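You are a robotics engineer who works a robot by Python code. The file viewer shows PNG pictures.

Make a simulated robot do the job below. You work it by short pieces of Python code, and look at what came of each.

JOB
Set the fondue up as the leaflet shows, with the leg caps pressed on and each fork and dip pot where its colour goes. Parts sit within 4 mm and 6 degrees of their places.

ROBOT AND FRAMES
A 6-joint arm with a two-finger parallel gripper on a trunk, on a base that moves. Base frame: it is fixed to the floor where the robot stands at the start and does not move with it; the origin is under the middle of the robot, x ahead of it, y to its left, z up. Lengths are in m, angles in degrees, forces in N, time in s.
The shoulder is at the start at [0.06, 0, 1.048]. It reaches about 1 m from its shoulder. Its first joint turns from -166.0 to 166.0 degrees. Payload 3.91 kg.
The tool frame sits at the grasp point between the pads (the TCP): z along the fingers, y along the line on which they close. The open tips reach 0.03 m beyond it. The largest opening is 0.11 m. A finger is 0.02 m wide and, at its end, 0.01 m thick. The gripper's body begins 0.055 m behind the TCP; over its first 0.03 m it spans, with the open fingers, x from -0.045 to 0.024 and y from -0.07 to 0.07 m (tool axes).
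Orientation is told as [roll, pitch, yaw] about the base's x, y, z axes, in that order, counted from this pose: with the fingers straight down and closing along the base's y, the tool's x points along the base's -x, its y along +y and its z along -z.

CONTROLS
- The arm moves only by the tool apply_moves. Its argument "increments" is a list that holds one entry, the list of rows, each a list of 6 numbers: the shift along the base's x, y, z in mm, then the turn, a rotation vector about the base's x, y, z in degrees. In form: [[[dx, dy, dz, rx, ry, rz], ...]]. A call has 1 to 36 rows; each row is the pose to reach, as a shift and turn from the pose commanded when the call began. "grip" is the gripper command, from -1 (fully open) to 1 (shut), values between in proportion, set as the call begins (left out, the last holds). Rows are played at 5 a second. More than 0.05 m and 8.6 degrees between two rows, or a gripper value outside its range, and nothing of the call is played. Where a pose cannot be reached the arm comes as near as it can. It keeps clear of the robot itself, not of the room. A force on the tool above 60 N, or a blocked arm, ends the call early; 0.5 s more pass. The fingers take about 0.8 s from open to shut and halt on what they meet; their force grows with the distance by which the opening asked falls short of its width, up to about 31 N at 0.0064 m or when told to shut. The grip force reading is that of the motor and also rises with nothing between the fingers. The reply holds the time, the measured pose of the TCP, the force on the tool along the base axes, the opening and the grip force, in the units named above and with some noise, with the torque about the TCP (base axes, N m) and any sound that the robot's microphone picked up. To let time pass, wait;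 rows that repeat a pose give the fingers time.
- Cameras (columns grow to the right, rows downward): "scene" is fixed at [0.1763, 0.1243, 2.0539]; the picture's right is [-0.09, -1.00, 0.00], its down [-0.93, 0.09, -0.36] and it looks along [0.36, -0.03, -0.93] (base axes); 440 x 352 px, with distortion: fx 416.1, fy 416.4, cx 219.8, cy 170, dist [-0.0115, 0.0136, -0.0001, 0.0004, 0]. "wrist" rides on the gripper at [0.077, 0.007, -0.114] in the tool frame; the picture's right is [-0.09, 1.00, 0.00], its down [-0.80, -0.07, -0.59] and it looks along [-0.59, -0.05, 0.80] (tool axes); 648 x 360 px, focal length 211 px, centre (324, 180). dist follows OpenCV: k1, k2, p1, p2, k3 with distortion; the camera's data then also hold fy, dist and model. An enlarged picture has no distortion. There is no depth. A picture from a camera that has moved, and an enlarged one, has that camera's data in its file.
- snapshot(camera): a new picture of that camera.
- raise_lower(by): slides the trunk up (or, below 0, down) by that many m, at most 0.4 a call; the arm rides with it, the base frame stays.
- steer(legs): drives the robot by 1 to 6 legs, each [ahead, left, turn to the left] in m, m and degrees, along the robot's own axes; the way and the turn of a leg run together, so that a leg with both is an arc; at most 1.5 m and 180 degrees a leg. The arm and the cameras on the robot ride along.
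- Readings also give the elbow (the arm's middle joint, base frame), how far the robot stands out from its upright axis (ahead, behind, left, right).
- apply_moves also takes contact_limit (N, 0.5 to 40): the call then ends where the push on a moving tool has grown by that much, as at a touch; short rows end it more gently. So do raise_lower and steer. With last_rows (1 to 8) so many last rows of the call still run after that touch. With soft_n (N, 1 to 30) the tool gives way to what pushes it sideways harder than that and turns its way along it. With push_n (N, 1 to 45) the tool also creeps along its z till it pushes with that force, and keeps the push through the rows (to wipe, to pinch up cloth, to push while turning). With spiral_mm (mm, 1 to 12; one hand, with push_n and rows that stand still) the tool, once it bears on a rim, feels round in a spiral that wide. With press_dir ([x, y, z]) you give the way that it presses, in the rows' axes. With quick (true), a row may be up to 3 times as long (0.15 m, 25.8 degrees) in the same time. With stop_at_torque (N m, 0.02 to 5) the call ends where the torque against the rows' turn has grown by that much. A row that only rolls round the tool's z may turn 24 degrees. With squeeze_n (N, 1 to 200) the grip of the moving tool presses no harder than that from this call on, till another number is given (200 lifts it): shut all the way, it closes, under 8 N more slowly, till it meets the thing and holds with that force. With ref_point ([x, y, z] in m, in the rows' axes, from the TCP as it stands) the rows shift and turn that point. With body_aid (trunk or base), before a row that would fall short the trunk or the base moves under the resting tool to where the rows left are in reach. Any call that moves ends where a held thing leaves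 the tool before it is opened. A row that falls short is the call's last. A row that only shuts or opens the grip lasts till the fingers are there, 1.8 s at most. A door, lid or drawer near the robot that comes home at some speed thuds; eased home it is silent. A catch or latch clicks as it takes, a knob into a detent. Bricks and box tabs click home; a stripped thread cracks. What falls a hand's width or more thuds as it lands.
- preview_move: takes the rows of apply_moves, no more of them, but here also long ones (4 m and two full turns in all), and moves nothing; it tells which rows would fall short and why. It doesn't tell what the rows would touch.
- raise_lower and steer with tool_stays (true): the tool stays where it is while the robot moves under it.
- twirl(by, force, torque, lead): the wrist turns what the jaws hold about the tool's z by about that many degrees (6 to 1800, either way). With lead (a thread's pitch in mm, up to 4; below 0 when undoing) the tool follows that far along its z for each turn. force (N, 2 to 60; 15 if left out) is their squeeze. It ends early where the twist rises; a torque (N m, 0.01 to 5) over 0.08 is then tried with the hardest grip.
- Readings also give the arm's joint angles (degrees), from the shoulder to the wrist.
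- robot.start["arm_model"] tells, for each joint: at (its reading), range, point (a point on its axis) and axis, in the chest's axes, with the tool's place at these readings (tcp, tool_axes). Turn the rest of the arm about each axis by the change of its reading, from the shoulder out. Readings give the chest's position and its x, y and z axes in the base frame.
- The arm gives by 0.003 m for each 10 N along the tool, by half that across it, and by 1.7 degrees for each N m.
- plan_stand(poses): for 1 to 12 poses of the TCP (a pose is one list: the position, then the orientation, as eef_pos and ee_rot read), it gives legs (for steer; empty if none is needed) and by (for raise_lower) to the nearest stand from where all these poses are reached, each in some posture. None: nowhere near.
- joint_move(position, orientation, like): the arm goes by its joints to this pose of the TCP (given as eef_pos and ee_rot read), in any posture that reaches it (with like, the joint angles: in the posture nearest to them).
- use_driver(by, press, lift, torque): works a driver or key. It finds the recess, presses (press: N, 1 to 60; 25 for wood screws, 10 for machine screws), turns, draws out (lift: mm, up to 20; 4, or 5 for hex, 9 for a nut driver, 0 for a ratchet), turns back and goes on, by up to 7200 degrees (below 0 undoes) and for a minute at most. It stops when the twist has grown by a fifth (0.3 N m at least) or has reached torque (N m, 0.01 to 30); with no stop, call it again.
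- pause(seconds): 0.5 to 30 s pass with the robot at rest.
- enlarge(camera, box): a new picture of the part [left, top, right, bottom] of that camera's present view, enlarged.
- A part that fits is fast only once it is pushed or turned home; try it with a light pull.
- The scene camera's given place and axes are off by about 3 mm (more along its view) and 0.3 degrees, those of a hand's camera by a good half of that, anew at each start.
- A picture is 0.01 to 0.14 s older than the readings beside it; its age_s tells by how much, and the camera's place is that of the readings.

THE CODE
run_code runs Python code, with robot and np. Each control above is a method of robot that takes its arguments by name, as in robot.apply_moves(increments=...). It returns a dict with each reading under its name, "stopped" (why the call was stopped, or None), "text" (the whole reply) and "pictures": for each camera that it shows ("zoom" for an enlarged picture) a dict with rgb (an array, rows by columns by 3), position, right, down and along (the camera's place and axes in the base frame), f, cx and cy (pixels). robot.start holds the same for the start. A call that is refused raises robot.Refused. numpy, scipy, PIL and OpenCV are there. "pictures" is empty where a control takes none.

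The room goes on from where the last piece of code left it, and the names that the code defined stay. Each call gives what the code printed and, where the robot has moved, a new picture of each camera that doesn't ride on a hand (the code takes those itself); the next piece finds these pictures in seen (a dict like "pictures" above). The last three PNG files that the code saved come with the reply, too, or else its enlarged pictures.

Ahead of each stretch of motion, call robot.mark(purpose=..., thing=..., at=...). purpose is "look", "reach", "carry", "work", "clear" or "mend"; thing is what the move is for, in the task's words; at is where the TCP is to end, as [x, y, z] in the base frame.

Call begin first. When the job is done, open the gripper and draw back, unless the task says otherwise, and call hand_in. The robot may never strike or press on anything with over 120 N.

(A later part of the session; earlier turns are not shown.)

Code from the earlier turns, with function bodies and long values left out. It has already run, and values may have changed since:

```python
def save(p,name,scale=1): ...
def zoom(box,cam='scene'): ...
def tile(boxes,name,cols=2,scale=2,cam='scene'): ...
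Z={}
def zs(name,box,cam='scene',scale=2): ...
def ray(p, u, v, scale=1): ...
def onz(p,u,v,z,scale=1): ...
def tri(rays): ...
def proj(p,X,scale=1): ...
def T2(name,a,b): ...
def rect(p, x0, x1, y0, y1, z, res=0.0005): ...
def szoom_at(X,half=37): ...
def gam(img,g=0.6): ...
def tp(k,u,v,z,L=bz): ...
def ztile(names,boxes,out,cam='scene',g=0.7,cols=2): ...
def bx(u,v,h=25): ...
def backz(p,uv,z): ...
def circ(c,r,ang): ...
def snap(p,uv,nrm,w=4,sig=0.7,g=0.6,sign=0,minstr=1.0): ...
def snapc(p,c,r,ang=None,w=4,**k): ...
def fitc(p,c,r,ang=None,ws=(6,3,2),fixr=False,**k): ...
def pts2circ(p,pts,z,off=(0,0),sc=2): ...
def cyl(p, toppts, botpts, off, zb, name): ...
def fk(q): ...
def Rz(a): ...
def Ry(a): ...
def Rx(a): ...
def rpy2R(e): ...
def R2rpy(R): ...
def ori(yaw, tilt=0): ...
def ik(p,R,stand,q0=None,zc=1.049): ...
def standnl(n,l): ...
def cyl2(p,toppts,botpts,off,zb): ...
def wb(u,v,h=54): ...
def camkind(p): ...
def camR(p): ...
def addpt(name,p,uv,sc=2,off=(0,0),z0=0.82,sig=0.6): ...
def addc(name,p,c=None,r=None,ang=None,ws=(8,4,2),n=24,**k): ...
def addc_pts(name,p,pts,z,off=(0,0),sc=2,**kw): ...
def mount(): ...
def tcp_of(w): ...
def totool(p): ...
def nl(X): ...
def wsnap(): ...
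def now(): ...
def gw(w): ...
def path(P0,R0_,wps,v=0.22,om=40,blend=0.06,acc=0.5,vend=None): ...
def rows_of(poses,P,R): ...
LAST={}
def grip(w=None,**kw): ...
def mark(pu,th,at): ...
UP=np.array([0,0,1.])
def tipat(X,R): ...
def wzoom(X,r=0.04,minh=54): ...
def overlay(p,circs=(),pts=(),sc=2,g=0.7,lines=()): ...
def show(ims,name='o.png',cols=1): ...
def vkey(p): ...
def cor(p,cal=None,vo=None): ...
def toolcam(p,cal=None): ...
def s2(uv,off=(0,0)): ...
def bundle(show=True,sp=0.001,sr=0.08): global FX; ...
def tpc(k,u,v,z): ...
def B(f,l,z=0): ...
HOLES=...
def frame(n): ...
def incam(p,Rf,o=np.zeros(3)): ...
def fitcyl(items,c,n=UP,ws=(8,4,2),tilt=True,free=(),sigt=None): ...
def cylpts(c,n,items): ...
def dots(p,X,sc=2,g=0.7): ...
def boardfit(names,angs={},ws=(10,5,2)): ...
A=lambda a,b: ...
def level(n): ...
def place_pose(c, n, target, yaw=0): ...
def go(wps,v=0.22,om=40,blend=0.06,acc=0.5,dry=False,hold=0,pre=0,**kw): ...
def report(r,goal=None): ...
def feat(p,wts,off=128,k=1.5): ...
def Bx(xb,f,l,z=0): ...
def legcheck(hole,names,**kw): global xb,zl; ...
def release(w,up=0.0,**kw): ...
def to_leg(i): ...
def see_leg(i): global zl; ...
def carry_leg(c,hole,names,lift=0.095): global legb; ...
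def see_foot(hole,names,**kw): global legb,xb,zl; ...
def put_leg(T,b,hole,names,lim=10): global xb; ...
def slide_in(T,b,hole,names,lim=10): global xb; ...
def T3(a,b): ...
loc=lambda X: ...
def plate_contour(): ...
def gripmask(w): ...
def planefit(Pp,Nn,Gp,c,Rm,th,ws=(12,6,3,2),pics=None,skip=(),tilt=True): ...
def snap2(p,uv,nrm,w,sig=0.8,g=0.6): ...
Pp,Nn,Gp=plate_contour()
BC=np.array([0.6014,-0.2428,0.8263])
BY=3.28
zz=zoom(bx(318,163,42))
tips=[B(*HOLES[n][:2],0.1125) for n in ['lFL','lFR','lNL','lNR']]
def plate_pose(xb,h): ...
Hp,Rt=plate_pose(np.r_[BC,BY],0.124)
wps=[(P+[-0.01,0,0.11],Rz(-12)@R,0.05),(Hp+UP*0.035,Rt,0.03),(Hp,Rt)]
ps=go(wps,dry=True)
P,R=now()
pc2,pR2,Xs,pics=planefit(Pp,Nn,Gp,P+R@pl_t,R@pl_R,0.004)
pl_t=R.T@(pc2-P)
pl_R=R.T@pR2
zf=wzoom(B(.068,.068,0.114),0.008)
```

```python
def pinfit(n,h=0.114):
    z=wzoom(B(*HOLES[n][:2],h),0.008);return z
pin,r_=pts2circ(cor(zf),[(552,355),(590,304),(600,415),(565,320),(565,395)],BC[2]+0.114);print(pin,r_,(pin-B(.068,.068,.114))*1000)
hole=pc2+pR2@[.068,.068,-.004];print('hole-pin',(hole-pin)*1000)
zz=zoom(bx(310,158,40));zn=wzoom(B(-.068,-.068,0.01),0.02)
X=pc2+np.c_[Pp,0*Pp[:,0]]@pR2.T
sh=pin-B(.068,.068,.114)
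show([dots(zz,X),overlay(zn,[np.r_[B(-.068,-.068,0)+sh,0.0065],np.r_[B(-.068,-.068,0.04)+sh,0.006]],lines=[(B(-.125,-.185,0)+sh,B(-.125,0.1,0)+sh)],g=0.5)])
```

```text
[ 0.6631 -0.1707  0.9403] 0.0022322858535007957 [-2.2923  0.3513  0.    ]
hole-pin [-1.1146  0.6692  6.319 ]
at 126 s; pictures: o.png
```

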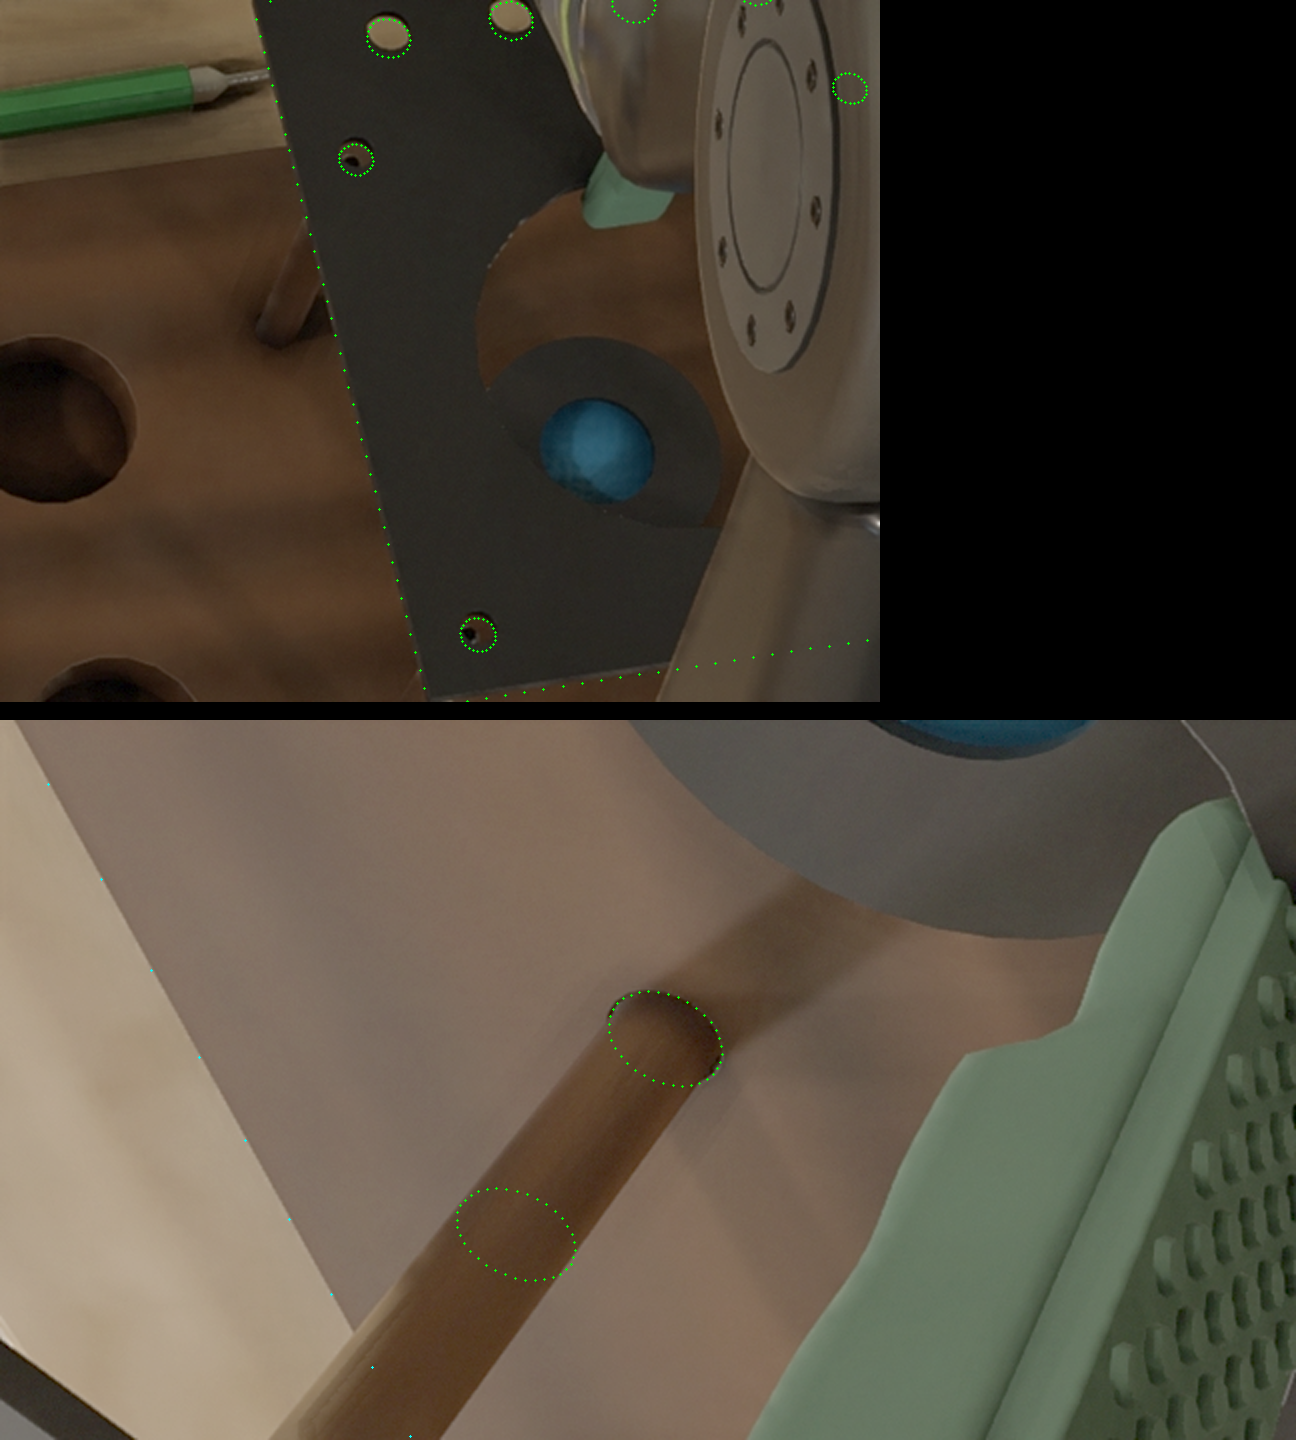

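```python
xb=np.r_[BC+sh,BY]
P1,Rt=plate_pose(xb,0.121);P2,_=plate_pose(xb,0.117);P3,_=plate_pose(xb,0.100)
P,R=now()
mark('carry','top plate',P3+UP*0.004)
poses=[(P1,Rt),(P1*0.5+P2*0.5,Rt)]+[(P2+(P3-P2)*t,Rt) for t in (0,0.2,0.45,0.7,0.85,1)]
report(robot.apply_moves(increments=[rows_of(poses,P,R)],contact_limit=6),poses[-1])
P,R=now();pc2,pR2,Xs,pics=planefit(Pp,Nn,Gp,P+R@pl_t,R@pl_R,0.004,skip=(0,1,2,3))
print('plate-board',(pc2-xb[:3])*1000)
save(LAST['w'],'w.png',2)
```

```text
t=128.2 tcp=[ 0.6845 -0.2401  0.9494] rpy=[  0.    -0.29 -86.78] F=[-0.6, 0.1, -1.7] M=[-0.07, -0.03, 0.0] w=0.0666 gf=31.1 q=[10.1, 35.4, 0.0, 95.2, -0.2, 49.3, 82.0] err=[ 0.8 -1.8  4.1] [-0.01 -0.14 -0.06]
  >> ["stopped in row 8: the force on the tool changed by as much as was asked; the commanded pose now lies on the row's line, as far along as the tool got"]
plate [ 0.6    -0.2442  0.93  ] yaw 3.18 tilt [-0.01  0.08] {5: 0.5, 6: 0.6, 7: 0.5, 8: 0.1, 9: 0.2, 10: 0.4}
plate-board [  0.8434  -1.7506 103.7039]
at 128 s; pictures: scene, w.png
```

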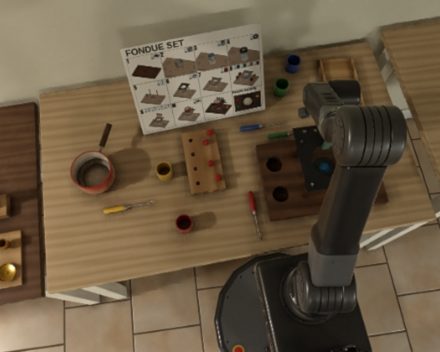

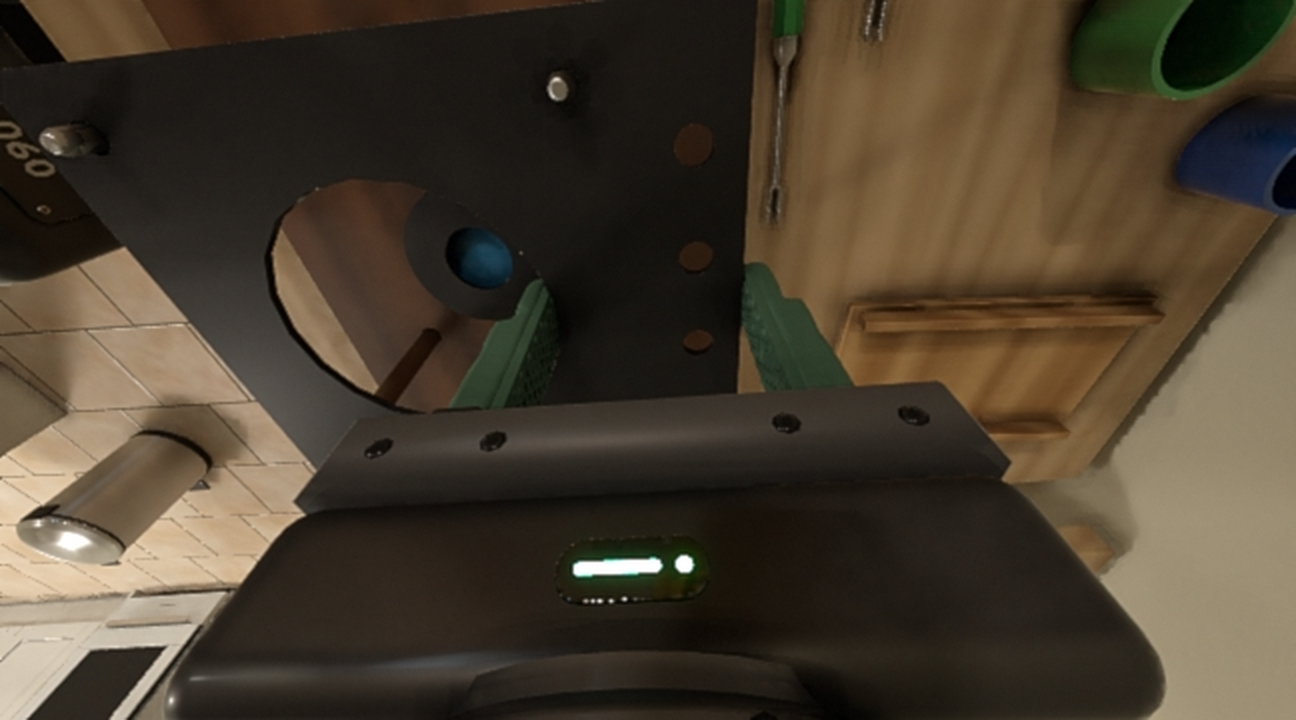

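```python
rk=cor(Z['rack']);ZR=0.8205
CAPS=[onz(rk,u-880,v-702,ZR+0.0165,2) for u,v in [(1467,1233),(1395,1094),(1348,891),(1384,795)]];print(np.array(CAPS))
P,R=now()
mark('clear','top plate',P+UP*0.04)
release(0.084)
Rl=ori(BY);G=tipat(CAPS[0]-UP*0.0125,Rl);Hh=G+UP*0.035
mark('reach','leg cap',G)
go([(P+UP*0.065,None,0.03),(Hh+[0.01,-0.06,0.09],ori(-10),0.07),(Hh,Rl)])
zl=wzoom(CAPS[0],0.012)
show([overlay(zl,[np.r_[CAPS[0],0.006],np.r_[CAPS[0][:2],ZR,0.009]],g=0.6)])
zz=zoom(bx(329,160,50));X=B(0,0,0.104)+np.c_[Pp,0*Pp[:,0]]@Rz(BY).T
show([dots(zz,X,sc=3)],'o2.png')
```

```text
[[0.6138 0.0812 0.837 ]
 [0.6647 0.1003 0.837 ]
 [0.7398 0.1096 0.837 ]
 [0.7745 0.0944 0.837 ]]
t=129.2 tcp=[ 0.6837 -0.2392  0.9491] rpy=[ -0.13  -0.16 -86.8 ] F=[-0.6, -0.4, 0.2] M=[0.0, -0.03, -0.01] w=0.0834 gf=0.1 q=[10.1, 35.4, 0.0, 95.3, -0.2, 49.2, 81.9]
  >> ['mean force: [0.23, -0.27, -0.25]']
t=133.3 tcp=[0.6146 0.081  0.8879] rpy=[0.42 0.22 3.05] F=[0.6, -0.8, 0.5] M=[-0.02, -0.02, 0.0] w=0.0834 gf=0.0 q=[-33.3, 40.5, 0.0, 101.1, 0.9, 38.2, 34.6] err=[ 0.8 -0.2 -1.6] [ 0.4   0.24 -0.23]
at 133 s; pictures: scene, o.png, o2.png
```

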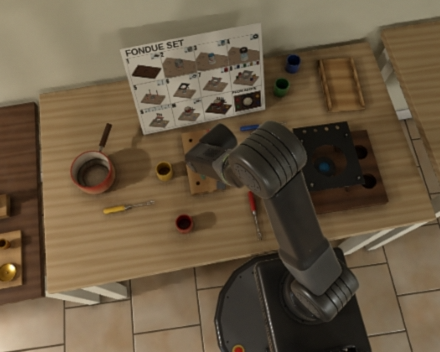

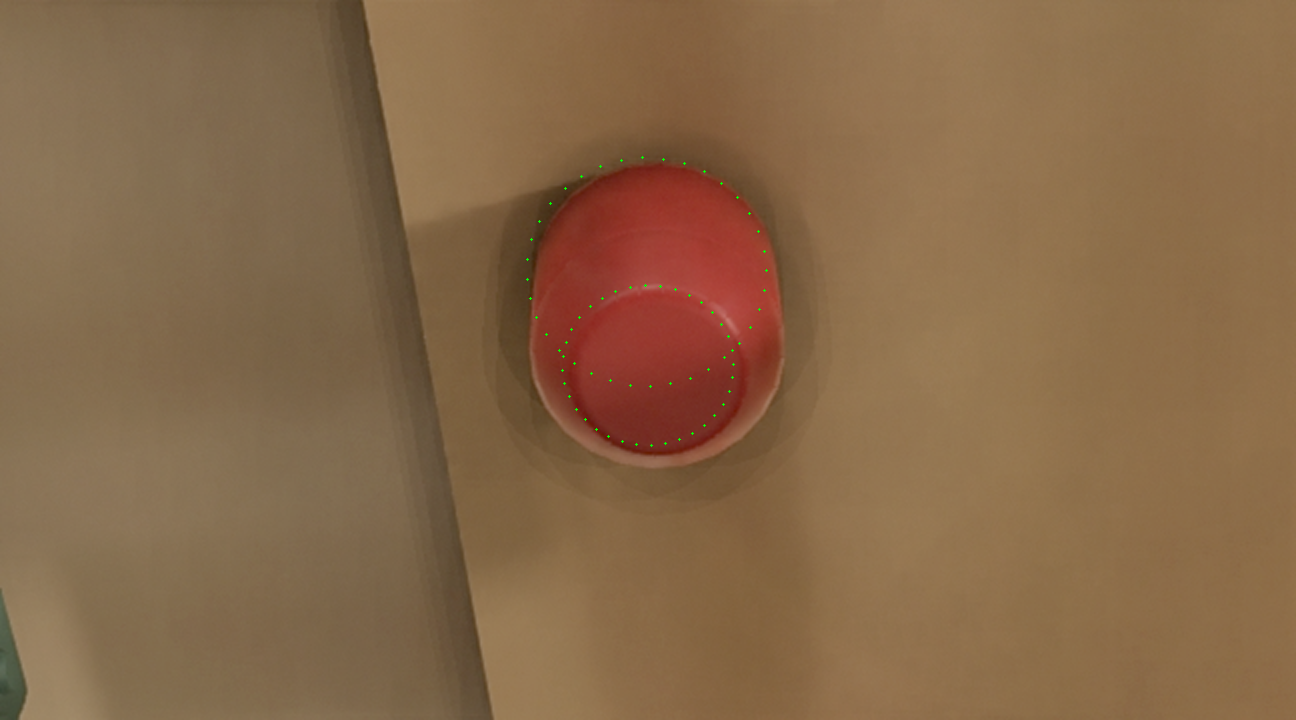

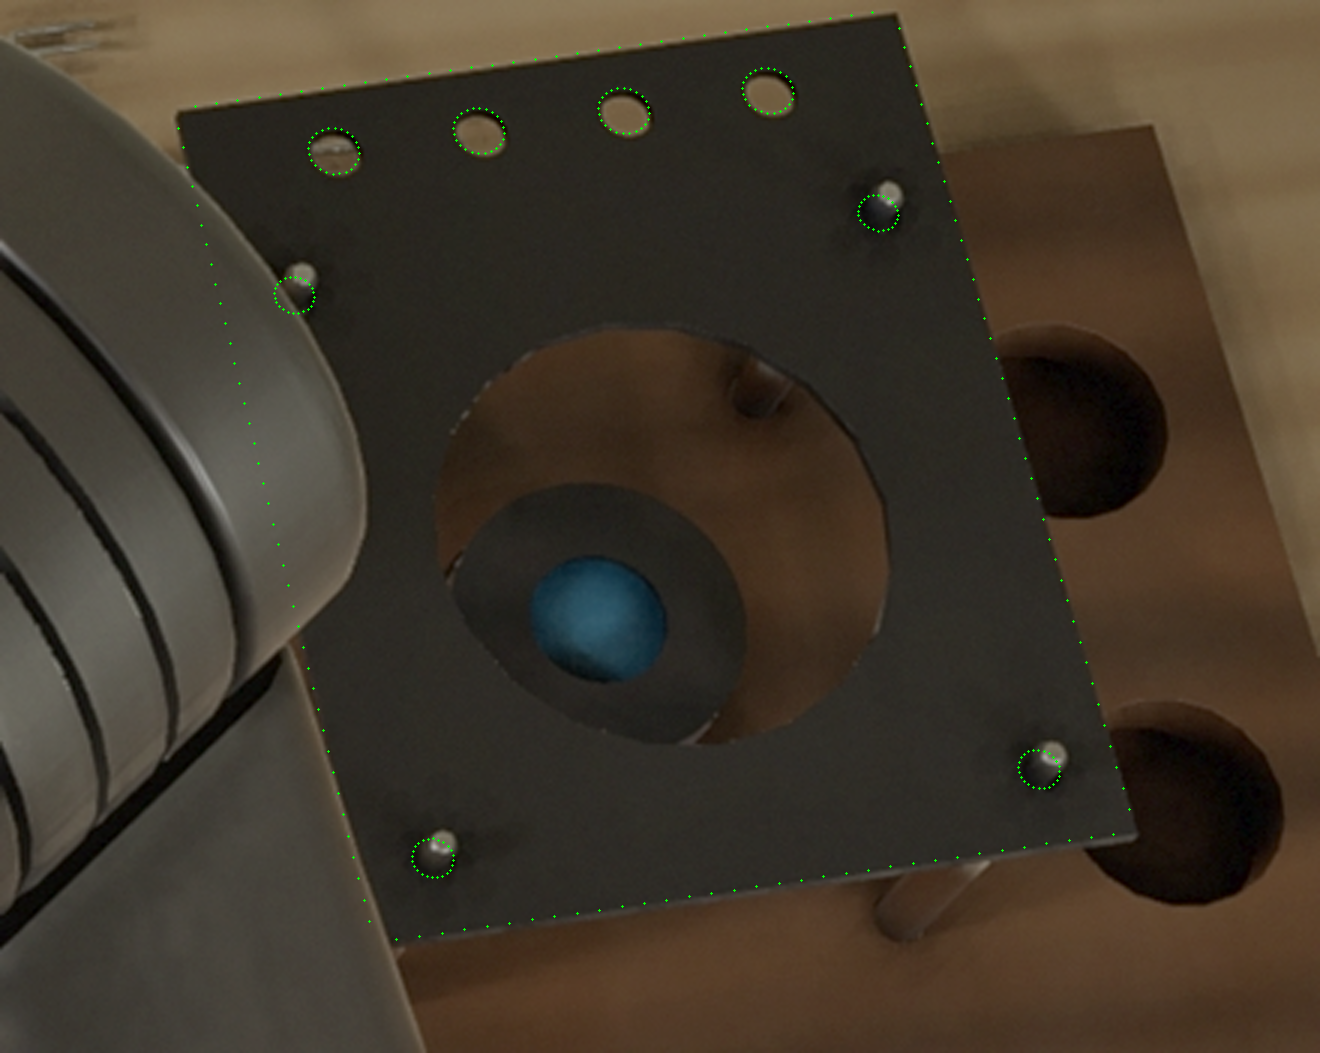

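```python
def redf(z): return feat(z,[1,-1.4,0],100,1.5)
def fitcap(z,c,n=UP,free=(),tilt=False,ws=(14,6,3,2),a0=None,far=True):
    P,R=now();a0=np.degrees(np.arctan2(R[1,0],R[0,0]));f=redf(z)
    items=[[f,0,0.009,A(a0-80,a0+80)]]+([[f,CAPSH,0.009,A(a0+100,a0+260)]] if far else [])
    return fitcyl(items,c,n,ws=ws,tilt=tilt,free=free)
CAPSH=0.0125
cb,n,it=fitcap(zl,np.r_[CAPS[0][:2],ZR],free=[(1,'dz')])
show([dots(zl,np.vstack([cylpts(cb,n,it),circ(cb+UP*0.017,0.006,A(0,360)[::4])]))])
```

```text
cyl [0.6146 0.0819 0.8194] tilt [-0. -0.] res 0.068 [54, 42] [13.11]
at 133 s; pictures: o.png
```

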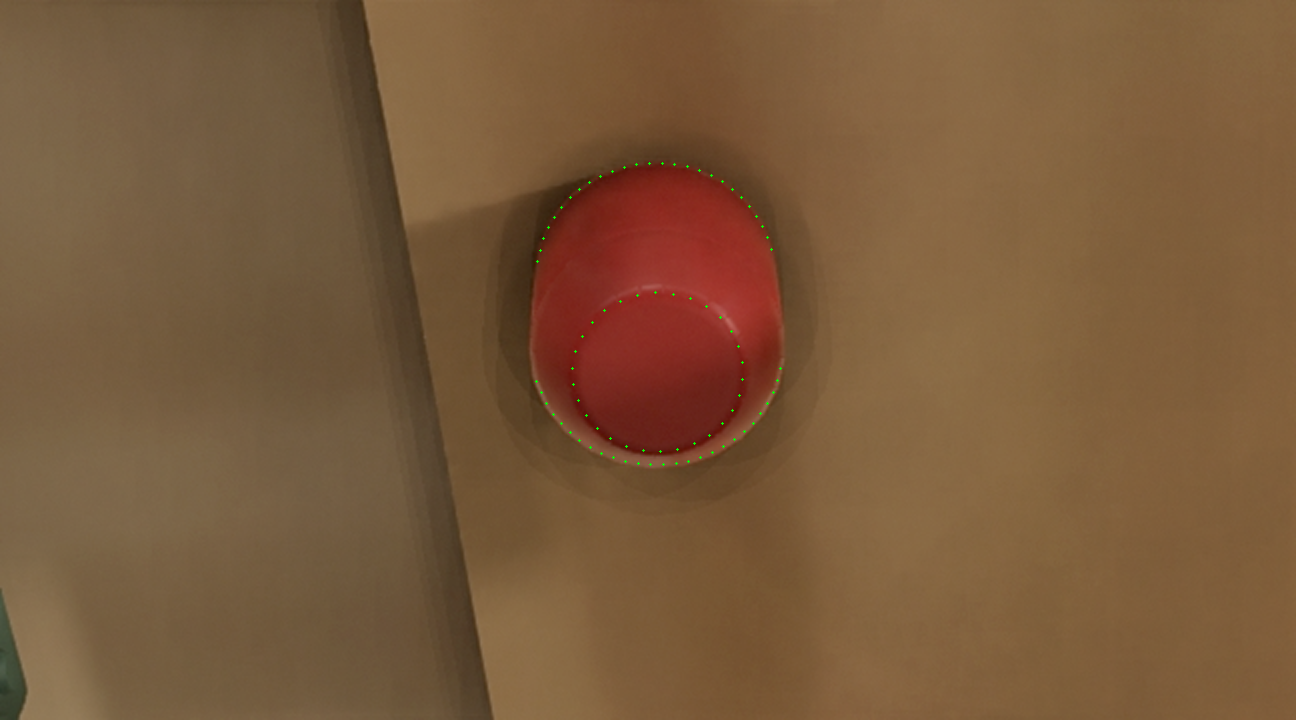

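```python
CAPSH=0.0132
def carry_cap(cb,pin):
    global cap_t
    G=tipat(cb+UP*0.0038,Rl)
    mark('reach','leg cap',G)
    go([(G,Rl)],v=0.1,grip=gw(0.034))
    grip(None)
    P,R=now();z=wzoom(P+R@[0,0,0.026],0.012)
    c,n,it=fitcap(z,P+R@[0,0,0.0338]);cap_t=R.T@(c-P);print('cap in tool',cap_t*1000)
    im=dots(z,cylpts(c,n,it))
    Hp=B(*HOLES[pin][:2],0.125)-Rl@cap_t
    mark('carry','leg cap',Hp-UP*0.012)
    mid=np.r_[Hp[0]*0.5+P[0]*0.5,-0.06,Hp[2]+0.03]
    go([(P+UP*0.07,None,0.05),(mid,Rl,0.07),(Hp+UP*0.028,Rl,0.025),(Hp,Rl)])
    return im
im=carry_cap(cb,'lNR')
P,R=now()
pc2,pR2,Xs,pics=planefit(Pp,Nn,Gp,B(0,0,0.104),Rz(BY),0.004,skip=(0,1,2,3),tilt=False)
T=pc2+pR2@[-.068,-.068,0];z=zoom(wb(*proj(cor(wsnap()),T+UP*0.012)[0],40),'wrist')
show([im,overlay(z,[np.r_[T,0.0045],np.r_[T,0.0035],np.r_[P+R@cap_t,0.009]],g=0.45)])
print((P+R@cap_t-T)*1000)
```

```text
t=134.4 tcp=[0.6132 0.0807 0.8533] rpy=[-0.39 -0.36  3.01] F=[0.2, 0.7, 2.5] M=[0.07, -0.01, 0.0] w=0.0344 gf=0.0 q=[-33.8, 44.9, 0.0, 101.9, -0.6, 32.9, 36.4] err=[-1.4 -1.2  0.2] [-0.37 -0.38 -0.27]
t=135.0 tcp=[0.6135 0.0807 0.8536] rpy=[-0.38 -0.27  3.01] F=[0.5, 1.5, 1.8] M=[0.04, -0.01, 0.02] w=0.0168 gf=30.5 q=[-33.8, 44.9, 0.0, 101.8, -0.5, 33.1, 36.2]
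  >> ['mean force: [-0.36, 0.08, 2.35]']
cyl [0.6146 0.0805 0.8209] tilt [-0.  0.] res 0.066 [51, 54] []
cap in tool [-0.8933 -0.0876 32.7175]
t=139.2 tcp=[ 0.5379 -0.312   0.9865] rpy=[0.14 0.08 3.65] F=[-0.4, 0.3, 0.4] M=[-0.01, 0.03, 0.02] w=0.0168 gf=31.0 q=[25.4, 20.6, 0.0, 111.2, 0.3, 48.4, -24.1] err=[1.4 2.5 2.5] [0.14 0.09 0.37]
plate [ 0.6019 -0.2416  0.9307] yaw 3.92 tilt [0. 0.] {9: 0.8, 10: 0.9, 11: 0.1}
[ 0.0104  2.1839 23.0492]
at 139 s; pictures: scene, o.png
```

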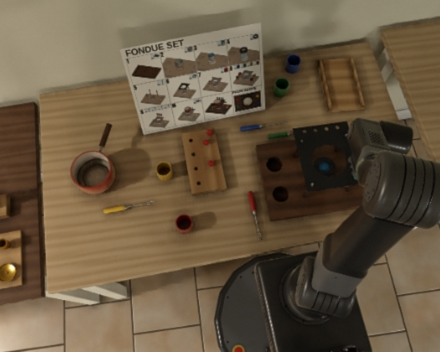

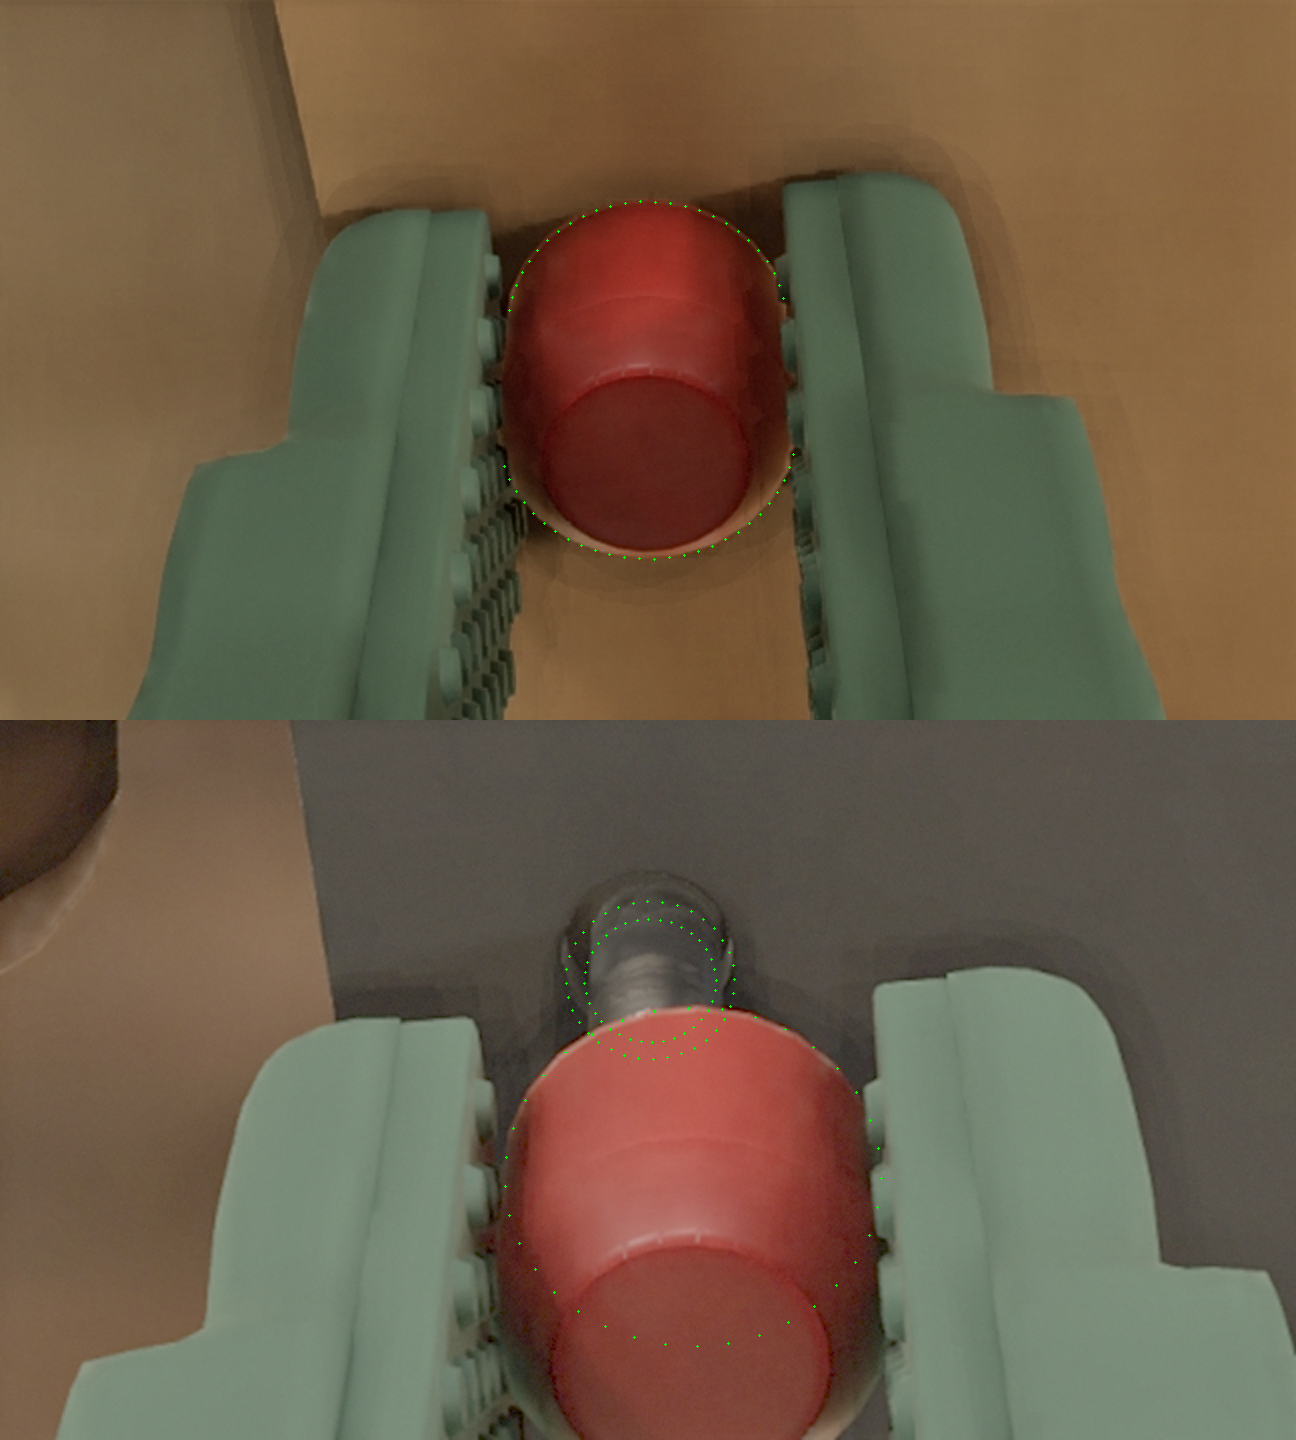

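```python
save(LAST['w'],'w.png',2)
xb,pics,ims=boardfit(['dNR','dFR'],angs={'dNR':A(150,330),'dFR':A(180,330)},ws=(12,6,3,2))
for zt_ in (xb[2]+0.104,):
    print(pts2circ(cor(z),[(558,955),(647,872),(735,950),(580,900),(712,900)],zt_,(0,720)),Bx(xb,-.068,-.068,.104))
    print('pin sides',backz(cor(z),s2([(588,985),(724,980)],(0,720)),zt_+0.003))
show(ims,'o2.png',2)
# finger tip edge against the cap in the tool frame
tc=toolcam(z);print('tips',backz(tc,s2([(472,1019),(876,986)],(0,720)),0.03))
for zz_ in (0.030,0.031,0.032,0.033):
    c_,r_=pts2circ(tc,[(700,1008),(600,1033),(530,1090),(800,1038),(858,1092)],zz_,(0,720));print(c_*1000,r_*1000)
```

```text
board [ 0.6018 -0.2423  0.8279  3.3865] d [0.4  0.53 1.59] 0.11 res 0.106
(array([ 0.5368, -0.3143,  0.9319]), np.float64(0.0046644546527872845)) [ 0.5379 -0.3142  0.9319]
pin sides [[ 0.537  -0.3173  0.9349]
 [ 0.5369 -0.3102  0.9349]]
tips [[ 0.0096 -0.0093  0.03  ]
 [ 0.0096  0.0092  0.03  ]]
[ 0.2283  0.0626 30.    ] 9.043638459623203
[-0.2932  0.0189 31.    ] 9.106289722520525
[-0.8146 -0.0249 32.    ] 9.168940985417848
[-1.3361 -0.0686 33.    ] 9.231592248315156
at 139 s; pictures: w.png, o2.png
```

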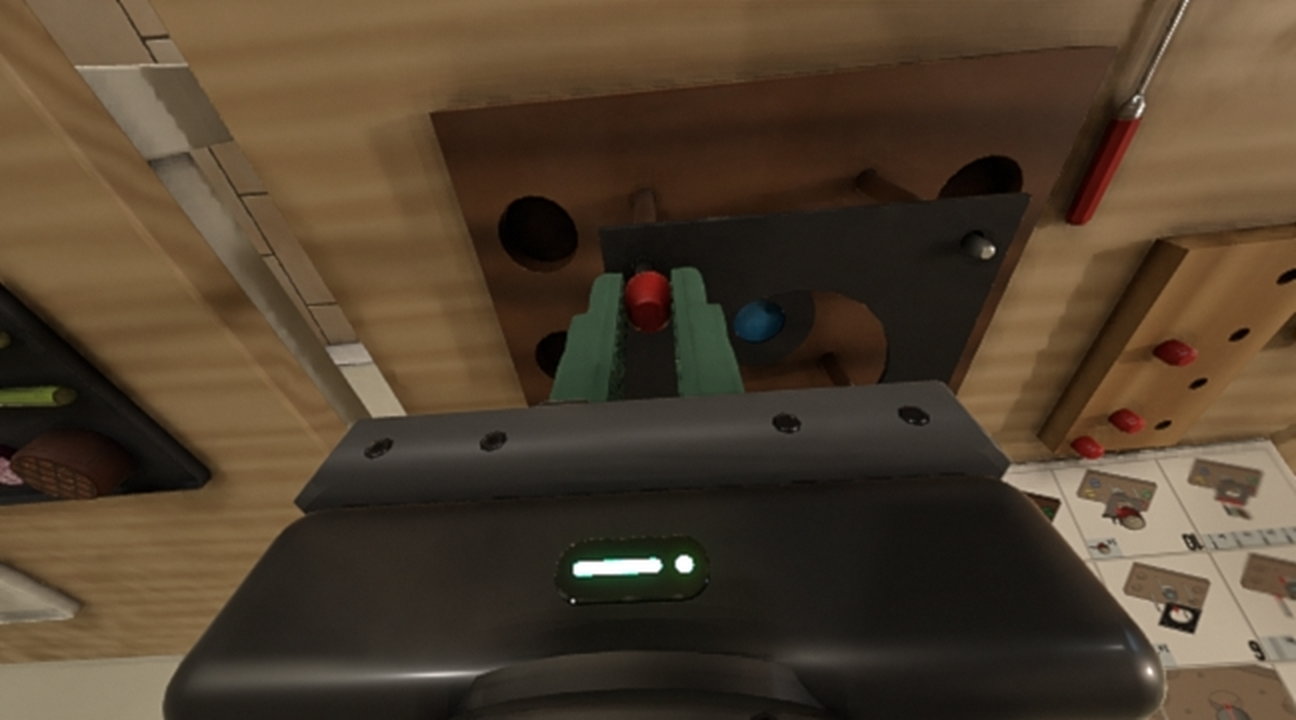

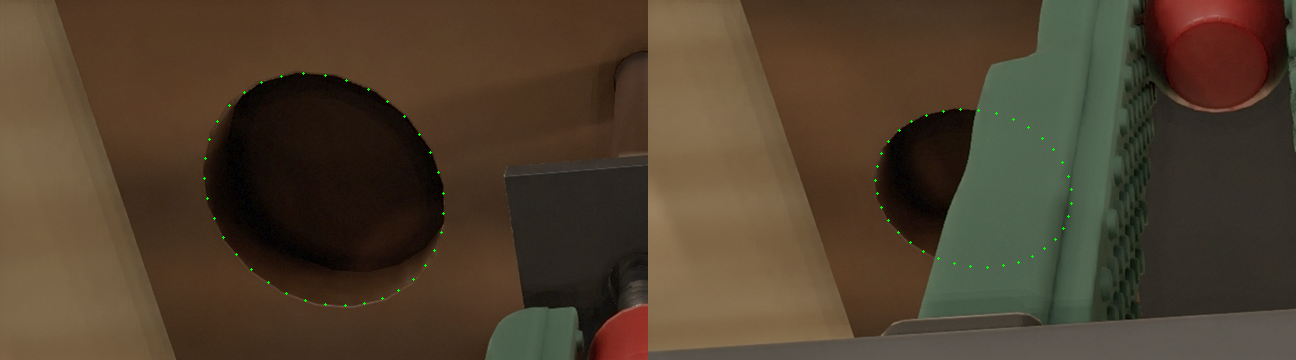

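```python
cap_t=np.array([0.0002,0.00005,0.030])
T=np.array([0.5372,-0.3138,xb[2]+0.104])
P,R=now();b=P+R@cap_t;print((b-T)*1000)
def down_cap(T,b,lim=6):
    P,R=now();d=(T-b)*1000
    mark('work','leg cap',P+(T-b))
    rows=[[d[0],d[1],d[2]+z,0,0,0] for z in (17,13,11,9,7,5,3,1,0)]
    report(robot.apply_moves(increments=[[[float(x) for x in r] for r in rows]],contact_limit=lim))
    P,R=now();print('cap-plate',(P+R@cap_t-T)*1000)
    z=zoom(wb(*proj(cor(wsnap()),T+UP*0.008)[0],54),'wrist');show([overlay(z,[np.r_[T,0.009]],g=0.45)])
down_cap(T,b)
```

```text
[ 0.4568  1.9048 24.5794]
t=142.0 tcp=[ 0.5375 -0.3162  0.9624] rpy=[ 0.32 -0.1   3.68] F=[0.8, 0.4, 0.2] M=[0.06, -0.13, 0.04] w=0.0168 gf=31.8 q=[26.0, 23.7, 0.0, 112.4, 0.6, 44.1, -24.9]
  >> ['heard: snap', "stopped in row 9: the force on the tool changed by as much as was asked; the commanded pose now lies on the row's line, as far along as the tool got"]
cap-plate [ 0.0939 -2.1992  0.5083]
at 142 s; pictures: scene, o.png
```

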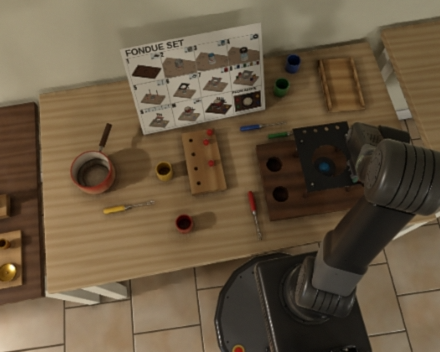

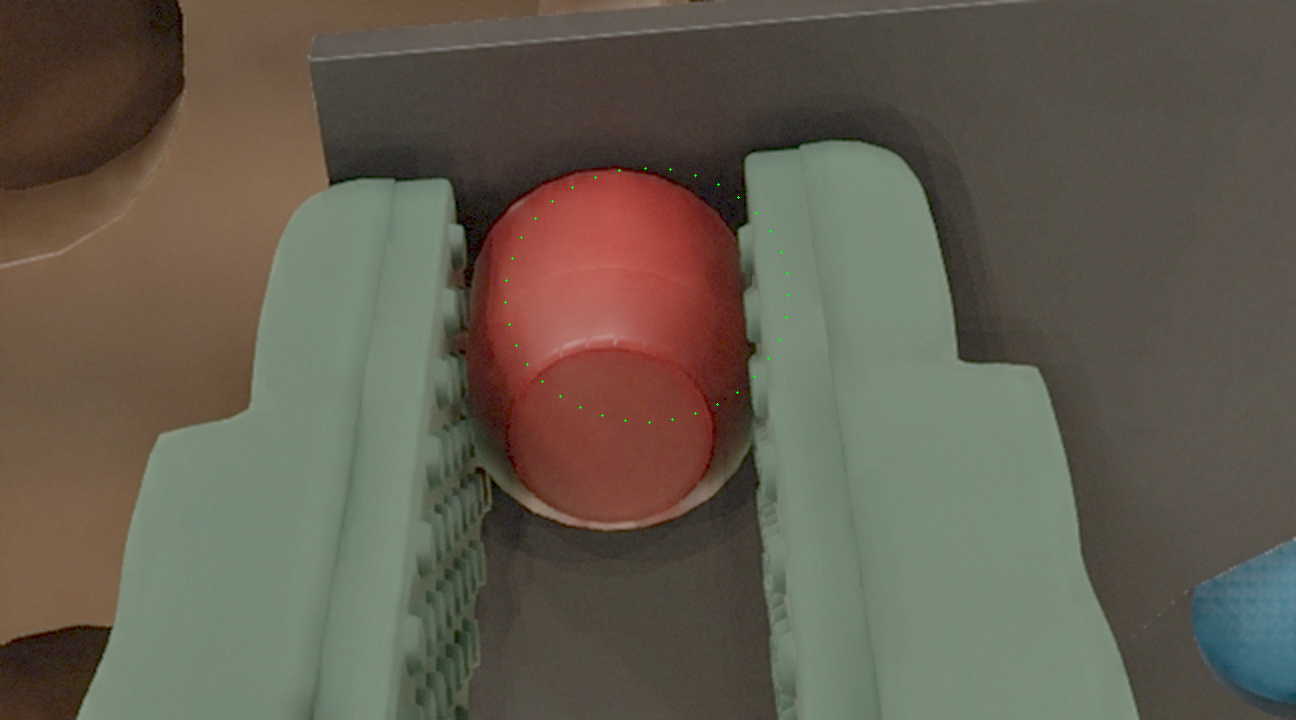

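```python
def press_pull(press=4.5,pull=3.0):
    P,R=now();mark('work','leg cap',P)
    z0=zoom(wb(325,140,54),'wrist')
    r=robot.apply_moves(increments=[[[0,0,-press/2,0,0,0],[0,0,-press,0,0,0]]]);report(r)
    r=robot.apply_moves(increments=[[[0,0,press,0,0,0],[0,0,press+pull,0,0,0],[0,0,press+pull,0,0,0],[0,0,press+pull,0,0,0]]]);report(r)
    z1=zoom(wb(325,140,54),'wrist');print('rose',(LAST['P']-P)*1000)
    show([gam(z0['rgb'],0.5),gam(z1['rgb'],0.5)],cols=2)
press_pull()
```

```text
t=142.5 tcp=[ 0.5373 -0.316   0.9623] rpy=[ 0.24 -0.21  3.7 ] F=[0.1, 0.5, 13.5] M=[0.05, -0.08, 0.0] w=0.0168 gf=30.9 q=[26.0, 23.7, 0.0, 112.4, 0.5, 43.8, -24.9]
t=143.4 tcp=[ 0.5369 -0.3145  0.9654] rpy=[ 0.2  -0.09  3.62] F=[-0.1, -0.3, -2.1] M=[-0.03, -0.05, -0.01] w=0.0168 gf=31.1 q=[25.7, 23.4, 0.0, 112.3, 0.3, 44.4, -24.4]
  >> ['mean force: [-0.12, -0.46, -2.07]']
rose [-0.5198  1.6788  2.991 ]
at 143 s; pictures: scene, o.png
```

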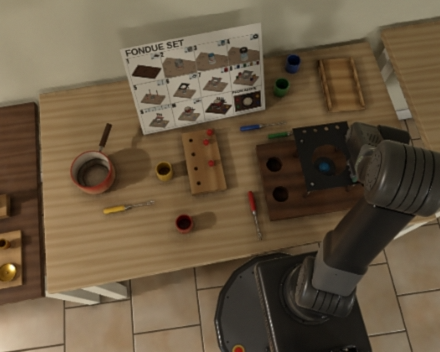

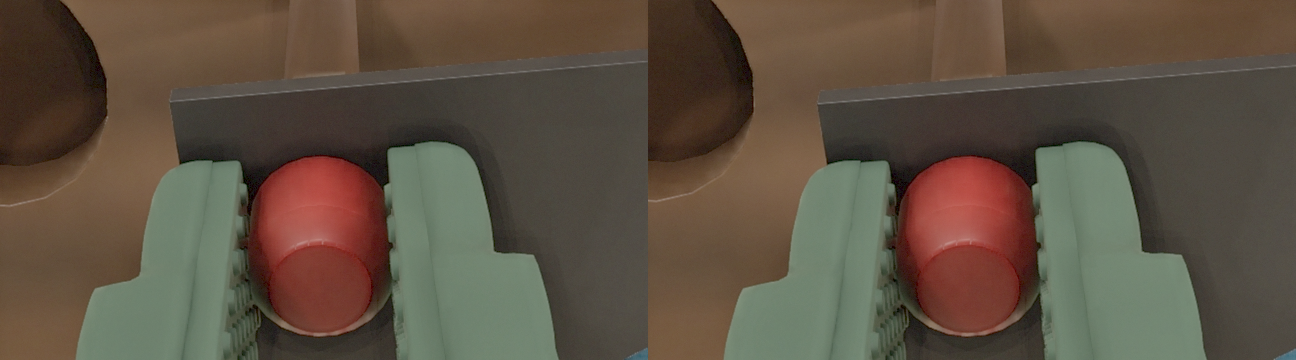

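```python
def settle_go(i,down=4.0):
    P,R=now();mark('work','leg cap',P-UP*0.003)
    report(robot.apply_moves(increments=[[[0,0,-down/2,0,0,0],[0,0,-down,0,0,0]]]))
    mark('clear','leg cap',P+UP*0.03)
    release(0.034,0.001)
    if i is None: return
    P,R=now();G=tipat(np.r_[CAPS[i][:2],0.8225+0.004],Rl);Hh=G+UP*0.035
    mark('reach','leg cap',G)
    go([(P+UP*0.05,None,0.03),(np.r_[Hh[0]*0.6+P[0]*0.4,-0.05,P[2]+0.045],Rl,0.07),(Hh+UP*0.03,Rl,0.03),(Hh,Rl)])
    return see_cap(i)
def see_cap(i):
    z=wzoom(CAPS[i]-UP*0.008,0.012);P,R=now();a0=np.degrees(np.arctan2(R[1,0],R[0,0]))
    c,r,res,e=fitc(cor(redf(z)),np.r_[CAPS[i][:2],0.8225],0.009,ang=A(a0-80,a0+80),ws=(20,10,4,2),fixr=True,sign=-1)
    print('cap',c,res);show([overlay(z,[np.r_[c,0.009],np.r_[c+UP*0.017,0.006]],g=0.6)]);return c
cb=settle_go(1)
```

```text
t=144.1 tcp=[ 0.5371 -0.3146  0.9612] rpy=[ 0.28 -0.1   3.59] F=[0.6, -0.3, 1.0] M=[0.0, -0.09, 0.0] w=0.0168 gf=30.9 q=[25.8, 23.7, 0.0, 112.4, 0.4, 44.0, -24.6]
t=144.9 tcp=[ 0.5377 -0.3147  0.9639] rpy=[ 0.27 -0.12  3.67] F=[-0.6, 0.2, -0.6] M=[0.01, 0.01, 0.0] w=0.0338 gf=0.1 q=[25.8, 23.6, 0.0, 112.4, 0.4, 44.1, -24.6]
t=149.0 tcp=[0.6647 0.0979 0.8908] rpy=[-0.    0.11  3.25] F=[-0.1, 0.2, 0.0] M=[0.0, 0.01, -0.01] w=0.0338 gf=0.1 q=[-31.4, 44.2, 0.0, 91.9, 0.2, 43.9, 33.1] err=[-0.1 -2.5 -0.7] [-0.01  0.11 -0.03]
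cap [0.6662 0.0992 0.8225] 0.0262712783567565
at 149 s; pictures: scene, o.png
```

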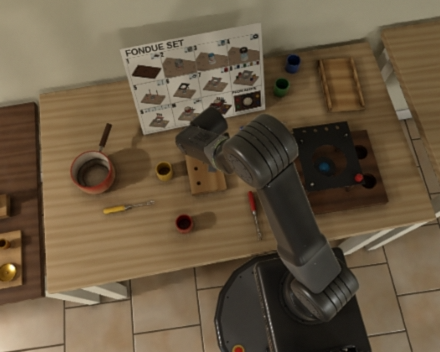

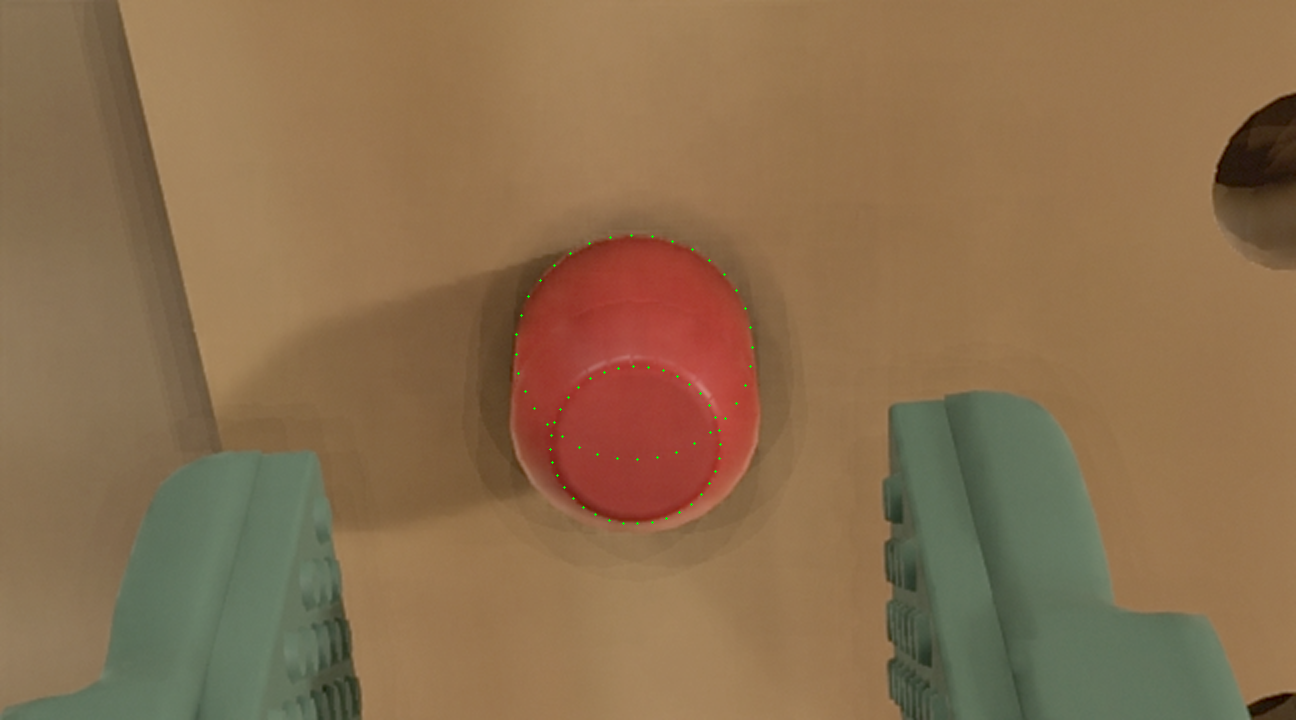

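```python
def carry_cap(cb,pin):
    G=tipat(cb+UP*0.003,Rl)
    mark('reach','leg cap',G)
    go([(G,Rl)],v=0.1)
    grip(None)
    P,R=now();ct=np.array([0,0,P[2]-cb[2]])
    Hp=B(*HOLES[pin][:2],0.124)-Rl@ct
    mark('carry','leg cap',Hp-UP*0.012)
    mid=np.r_[Hp[0]*0.5+P[0]*0.5,-0.045,Hp[2]+0.03]
    go([(P+UP*0.07,None,0.05),(mid,Rl,0.06),(Hp+UP*0.028,Rl,0.025),(Hp,Rl)])
    return ct
def see_pin(pin,ct,names,angs={}):
    global cap_t,xb,z
    P,R=now();a0=np.degrees(np.arctan2(R[1,0],R[0,0]))
    zc=wzoom(P+R@(ct-[0,0,0.004]),0.012)
    c,n,it=fitcyl([[zc,0,0.00905,A(a0-72,a0+72)],[zc,0.0135,0.00905,A(a0+115,a0+245)]],P+R@ct,ws=(14,6,3,2),tilt=False)
    cap_t=R.T@(c-P);print('cap in tool',cap_t*1000,'by grip height',ct[2]*1000)
    xb,pics,ims=boardfit(names,angs=angs,ws=(12,6,3,2))
    T=Bx(xb,*HOLES[pin][:2],0.104);z=zoom(wb(*proj(cor(wsnap()),T+UP*0.012)[0],40),'wrist')
    show([dots(zc,cylpts(c,n,it)),overlay(z,[np.r_[T,0.0045],np.r_[T,0.0035]],g=0.45)])
    print('cap-nominal',(c-T)*1000);return T,c
ct=carry_cap(cb,'lFR')
save(LAST['w'],'w.png',1.5)
T,b=see_pin('lFR',ct,['dFR','dNR'])
```

```text
t=150.1 tcp=[0.6669 0.1005 0.8534] rpy=[-0.1   0.18  3.33] F=[0.8, 0.2, -0.3] M=[0.01, -0.03, -0.01] w=0.0338 gf=0.2 q=[-31.5, 48.5, 0.0, 91.9, 0.2, 39.7, 33.2] err=[ 0.8  1.2 -2.1] [-0.11  0.18  0.05]
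t=150.8 tcp=[0.6667 0.1004 0.8536] rpy=[-0.16  0.24  3.33] F=[-0.4, -0.5, -0.6] M=[-0.03, 0.01, -0.03] w=0.0165 gf=31.4 q=[-31.5, 48.5, 0.0, 91.9, 0.2, 39.8, 33.2]
  >> ['mean force: [0.11, -0.12, -0.15]']
t=154.9 tcp=[ 0.6739 -0.3068  0.9829] rpy=[ 0.17 -0.39  3.24] F=[0.7, -0.5, 0.1] M=[0.02, -0.01, 0.0] w=0.0165 gf=31.3 q=[18.8, 33.0, 0.0, 92.0, 0.4, 54.8, -17.2] err=[0.7 0.  1.5] [ 0.19 -0.38 -0.04]
cyl [ 0.6752 -0.3068  0.9482] tilt [-0. -0.] res 0.021 [48, 41] []
cap in tool [-1.0582 -0.2237 34.7473] by grip height 31.093203908937884
board [ 0.6026 -0.2436  0.8266  3.216 ] d [ 1.19 -0.83  0.27] -0.06 res 0.096
cap-nominal [ 0.9157  0.9135 17.5873]
at 155 s; pictures: scene, w.png, o.png
```

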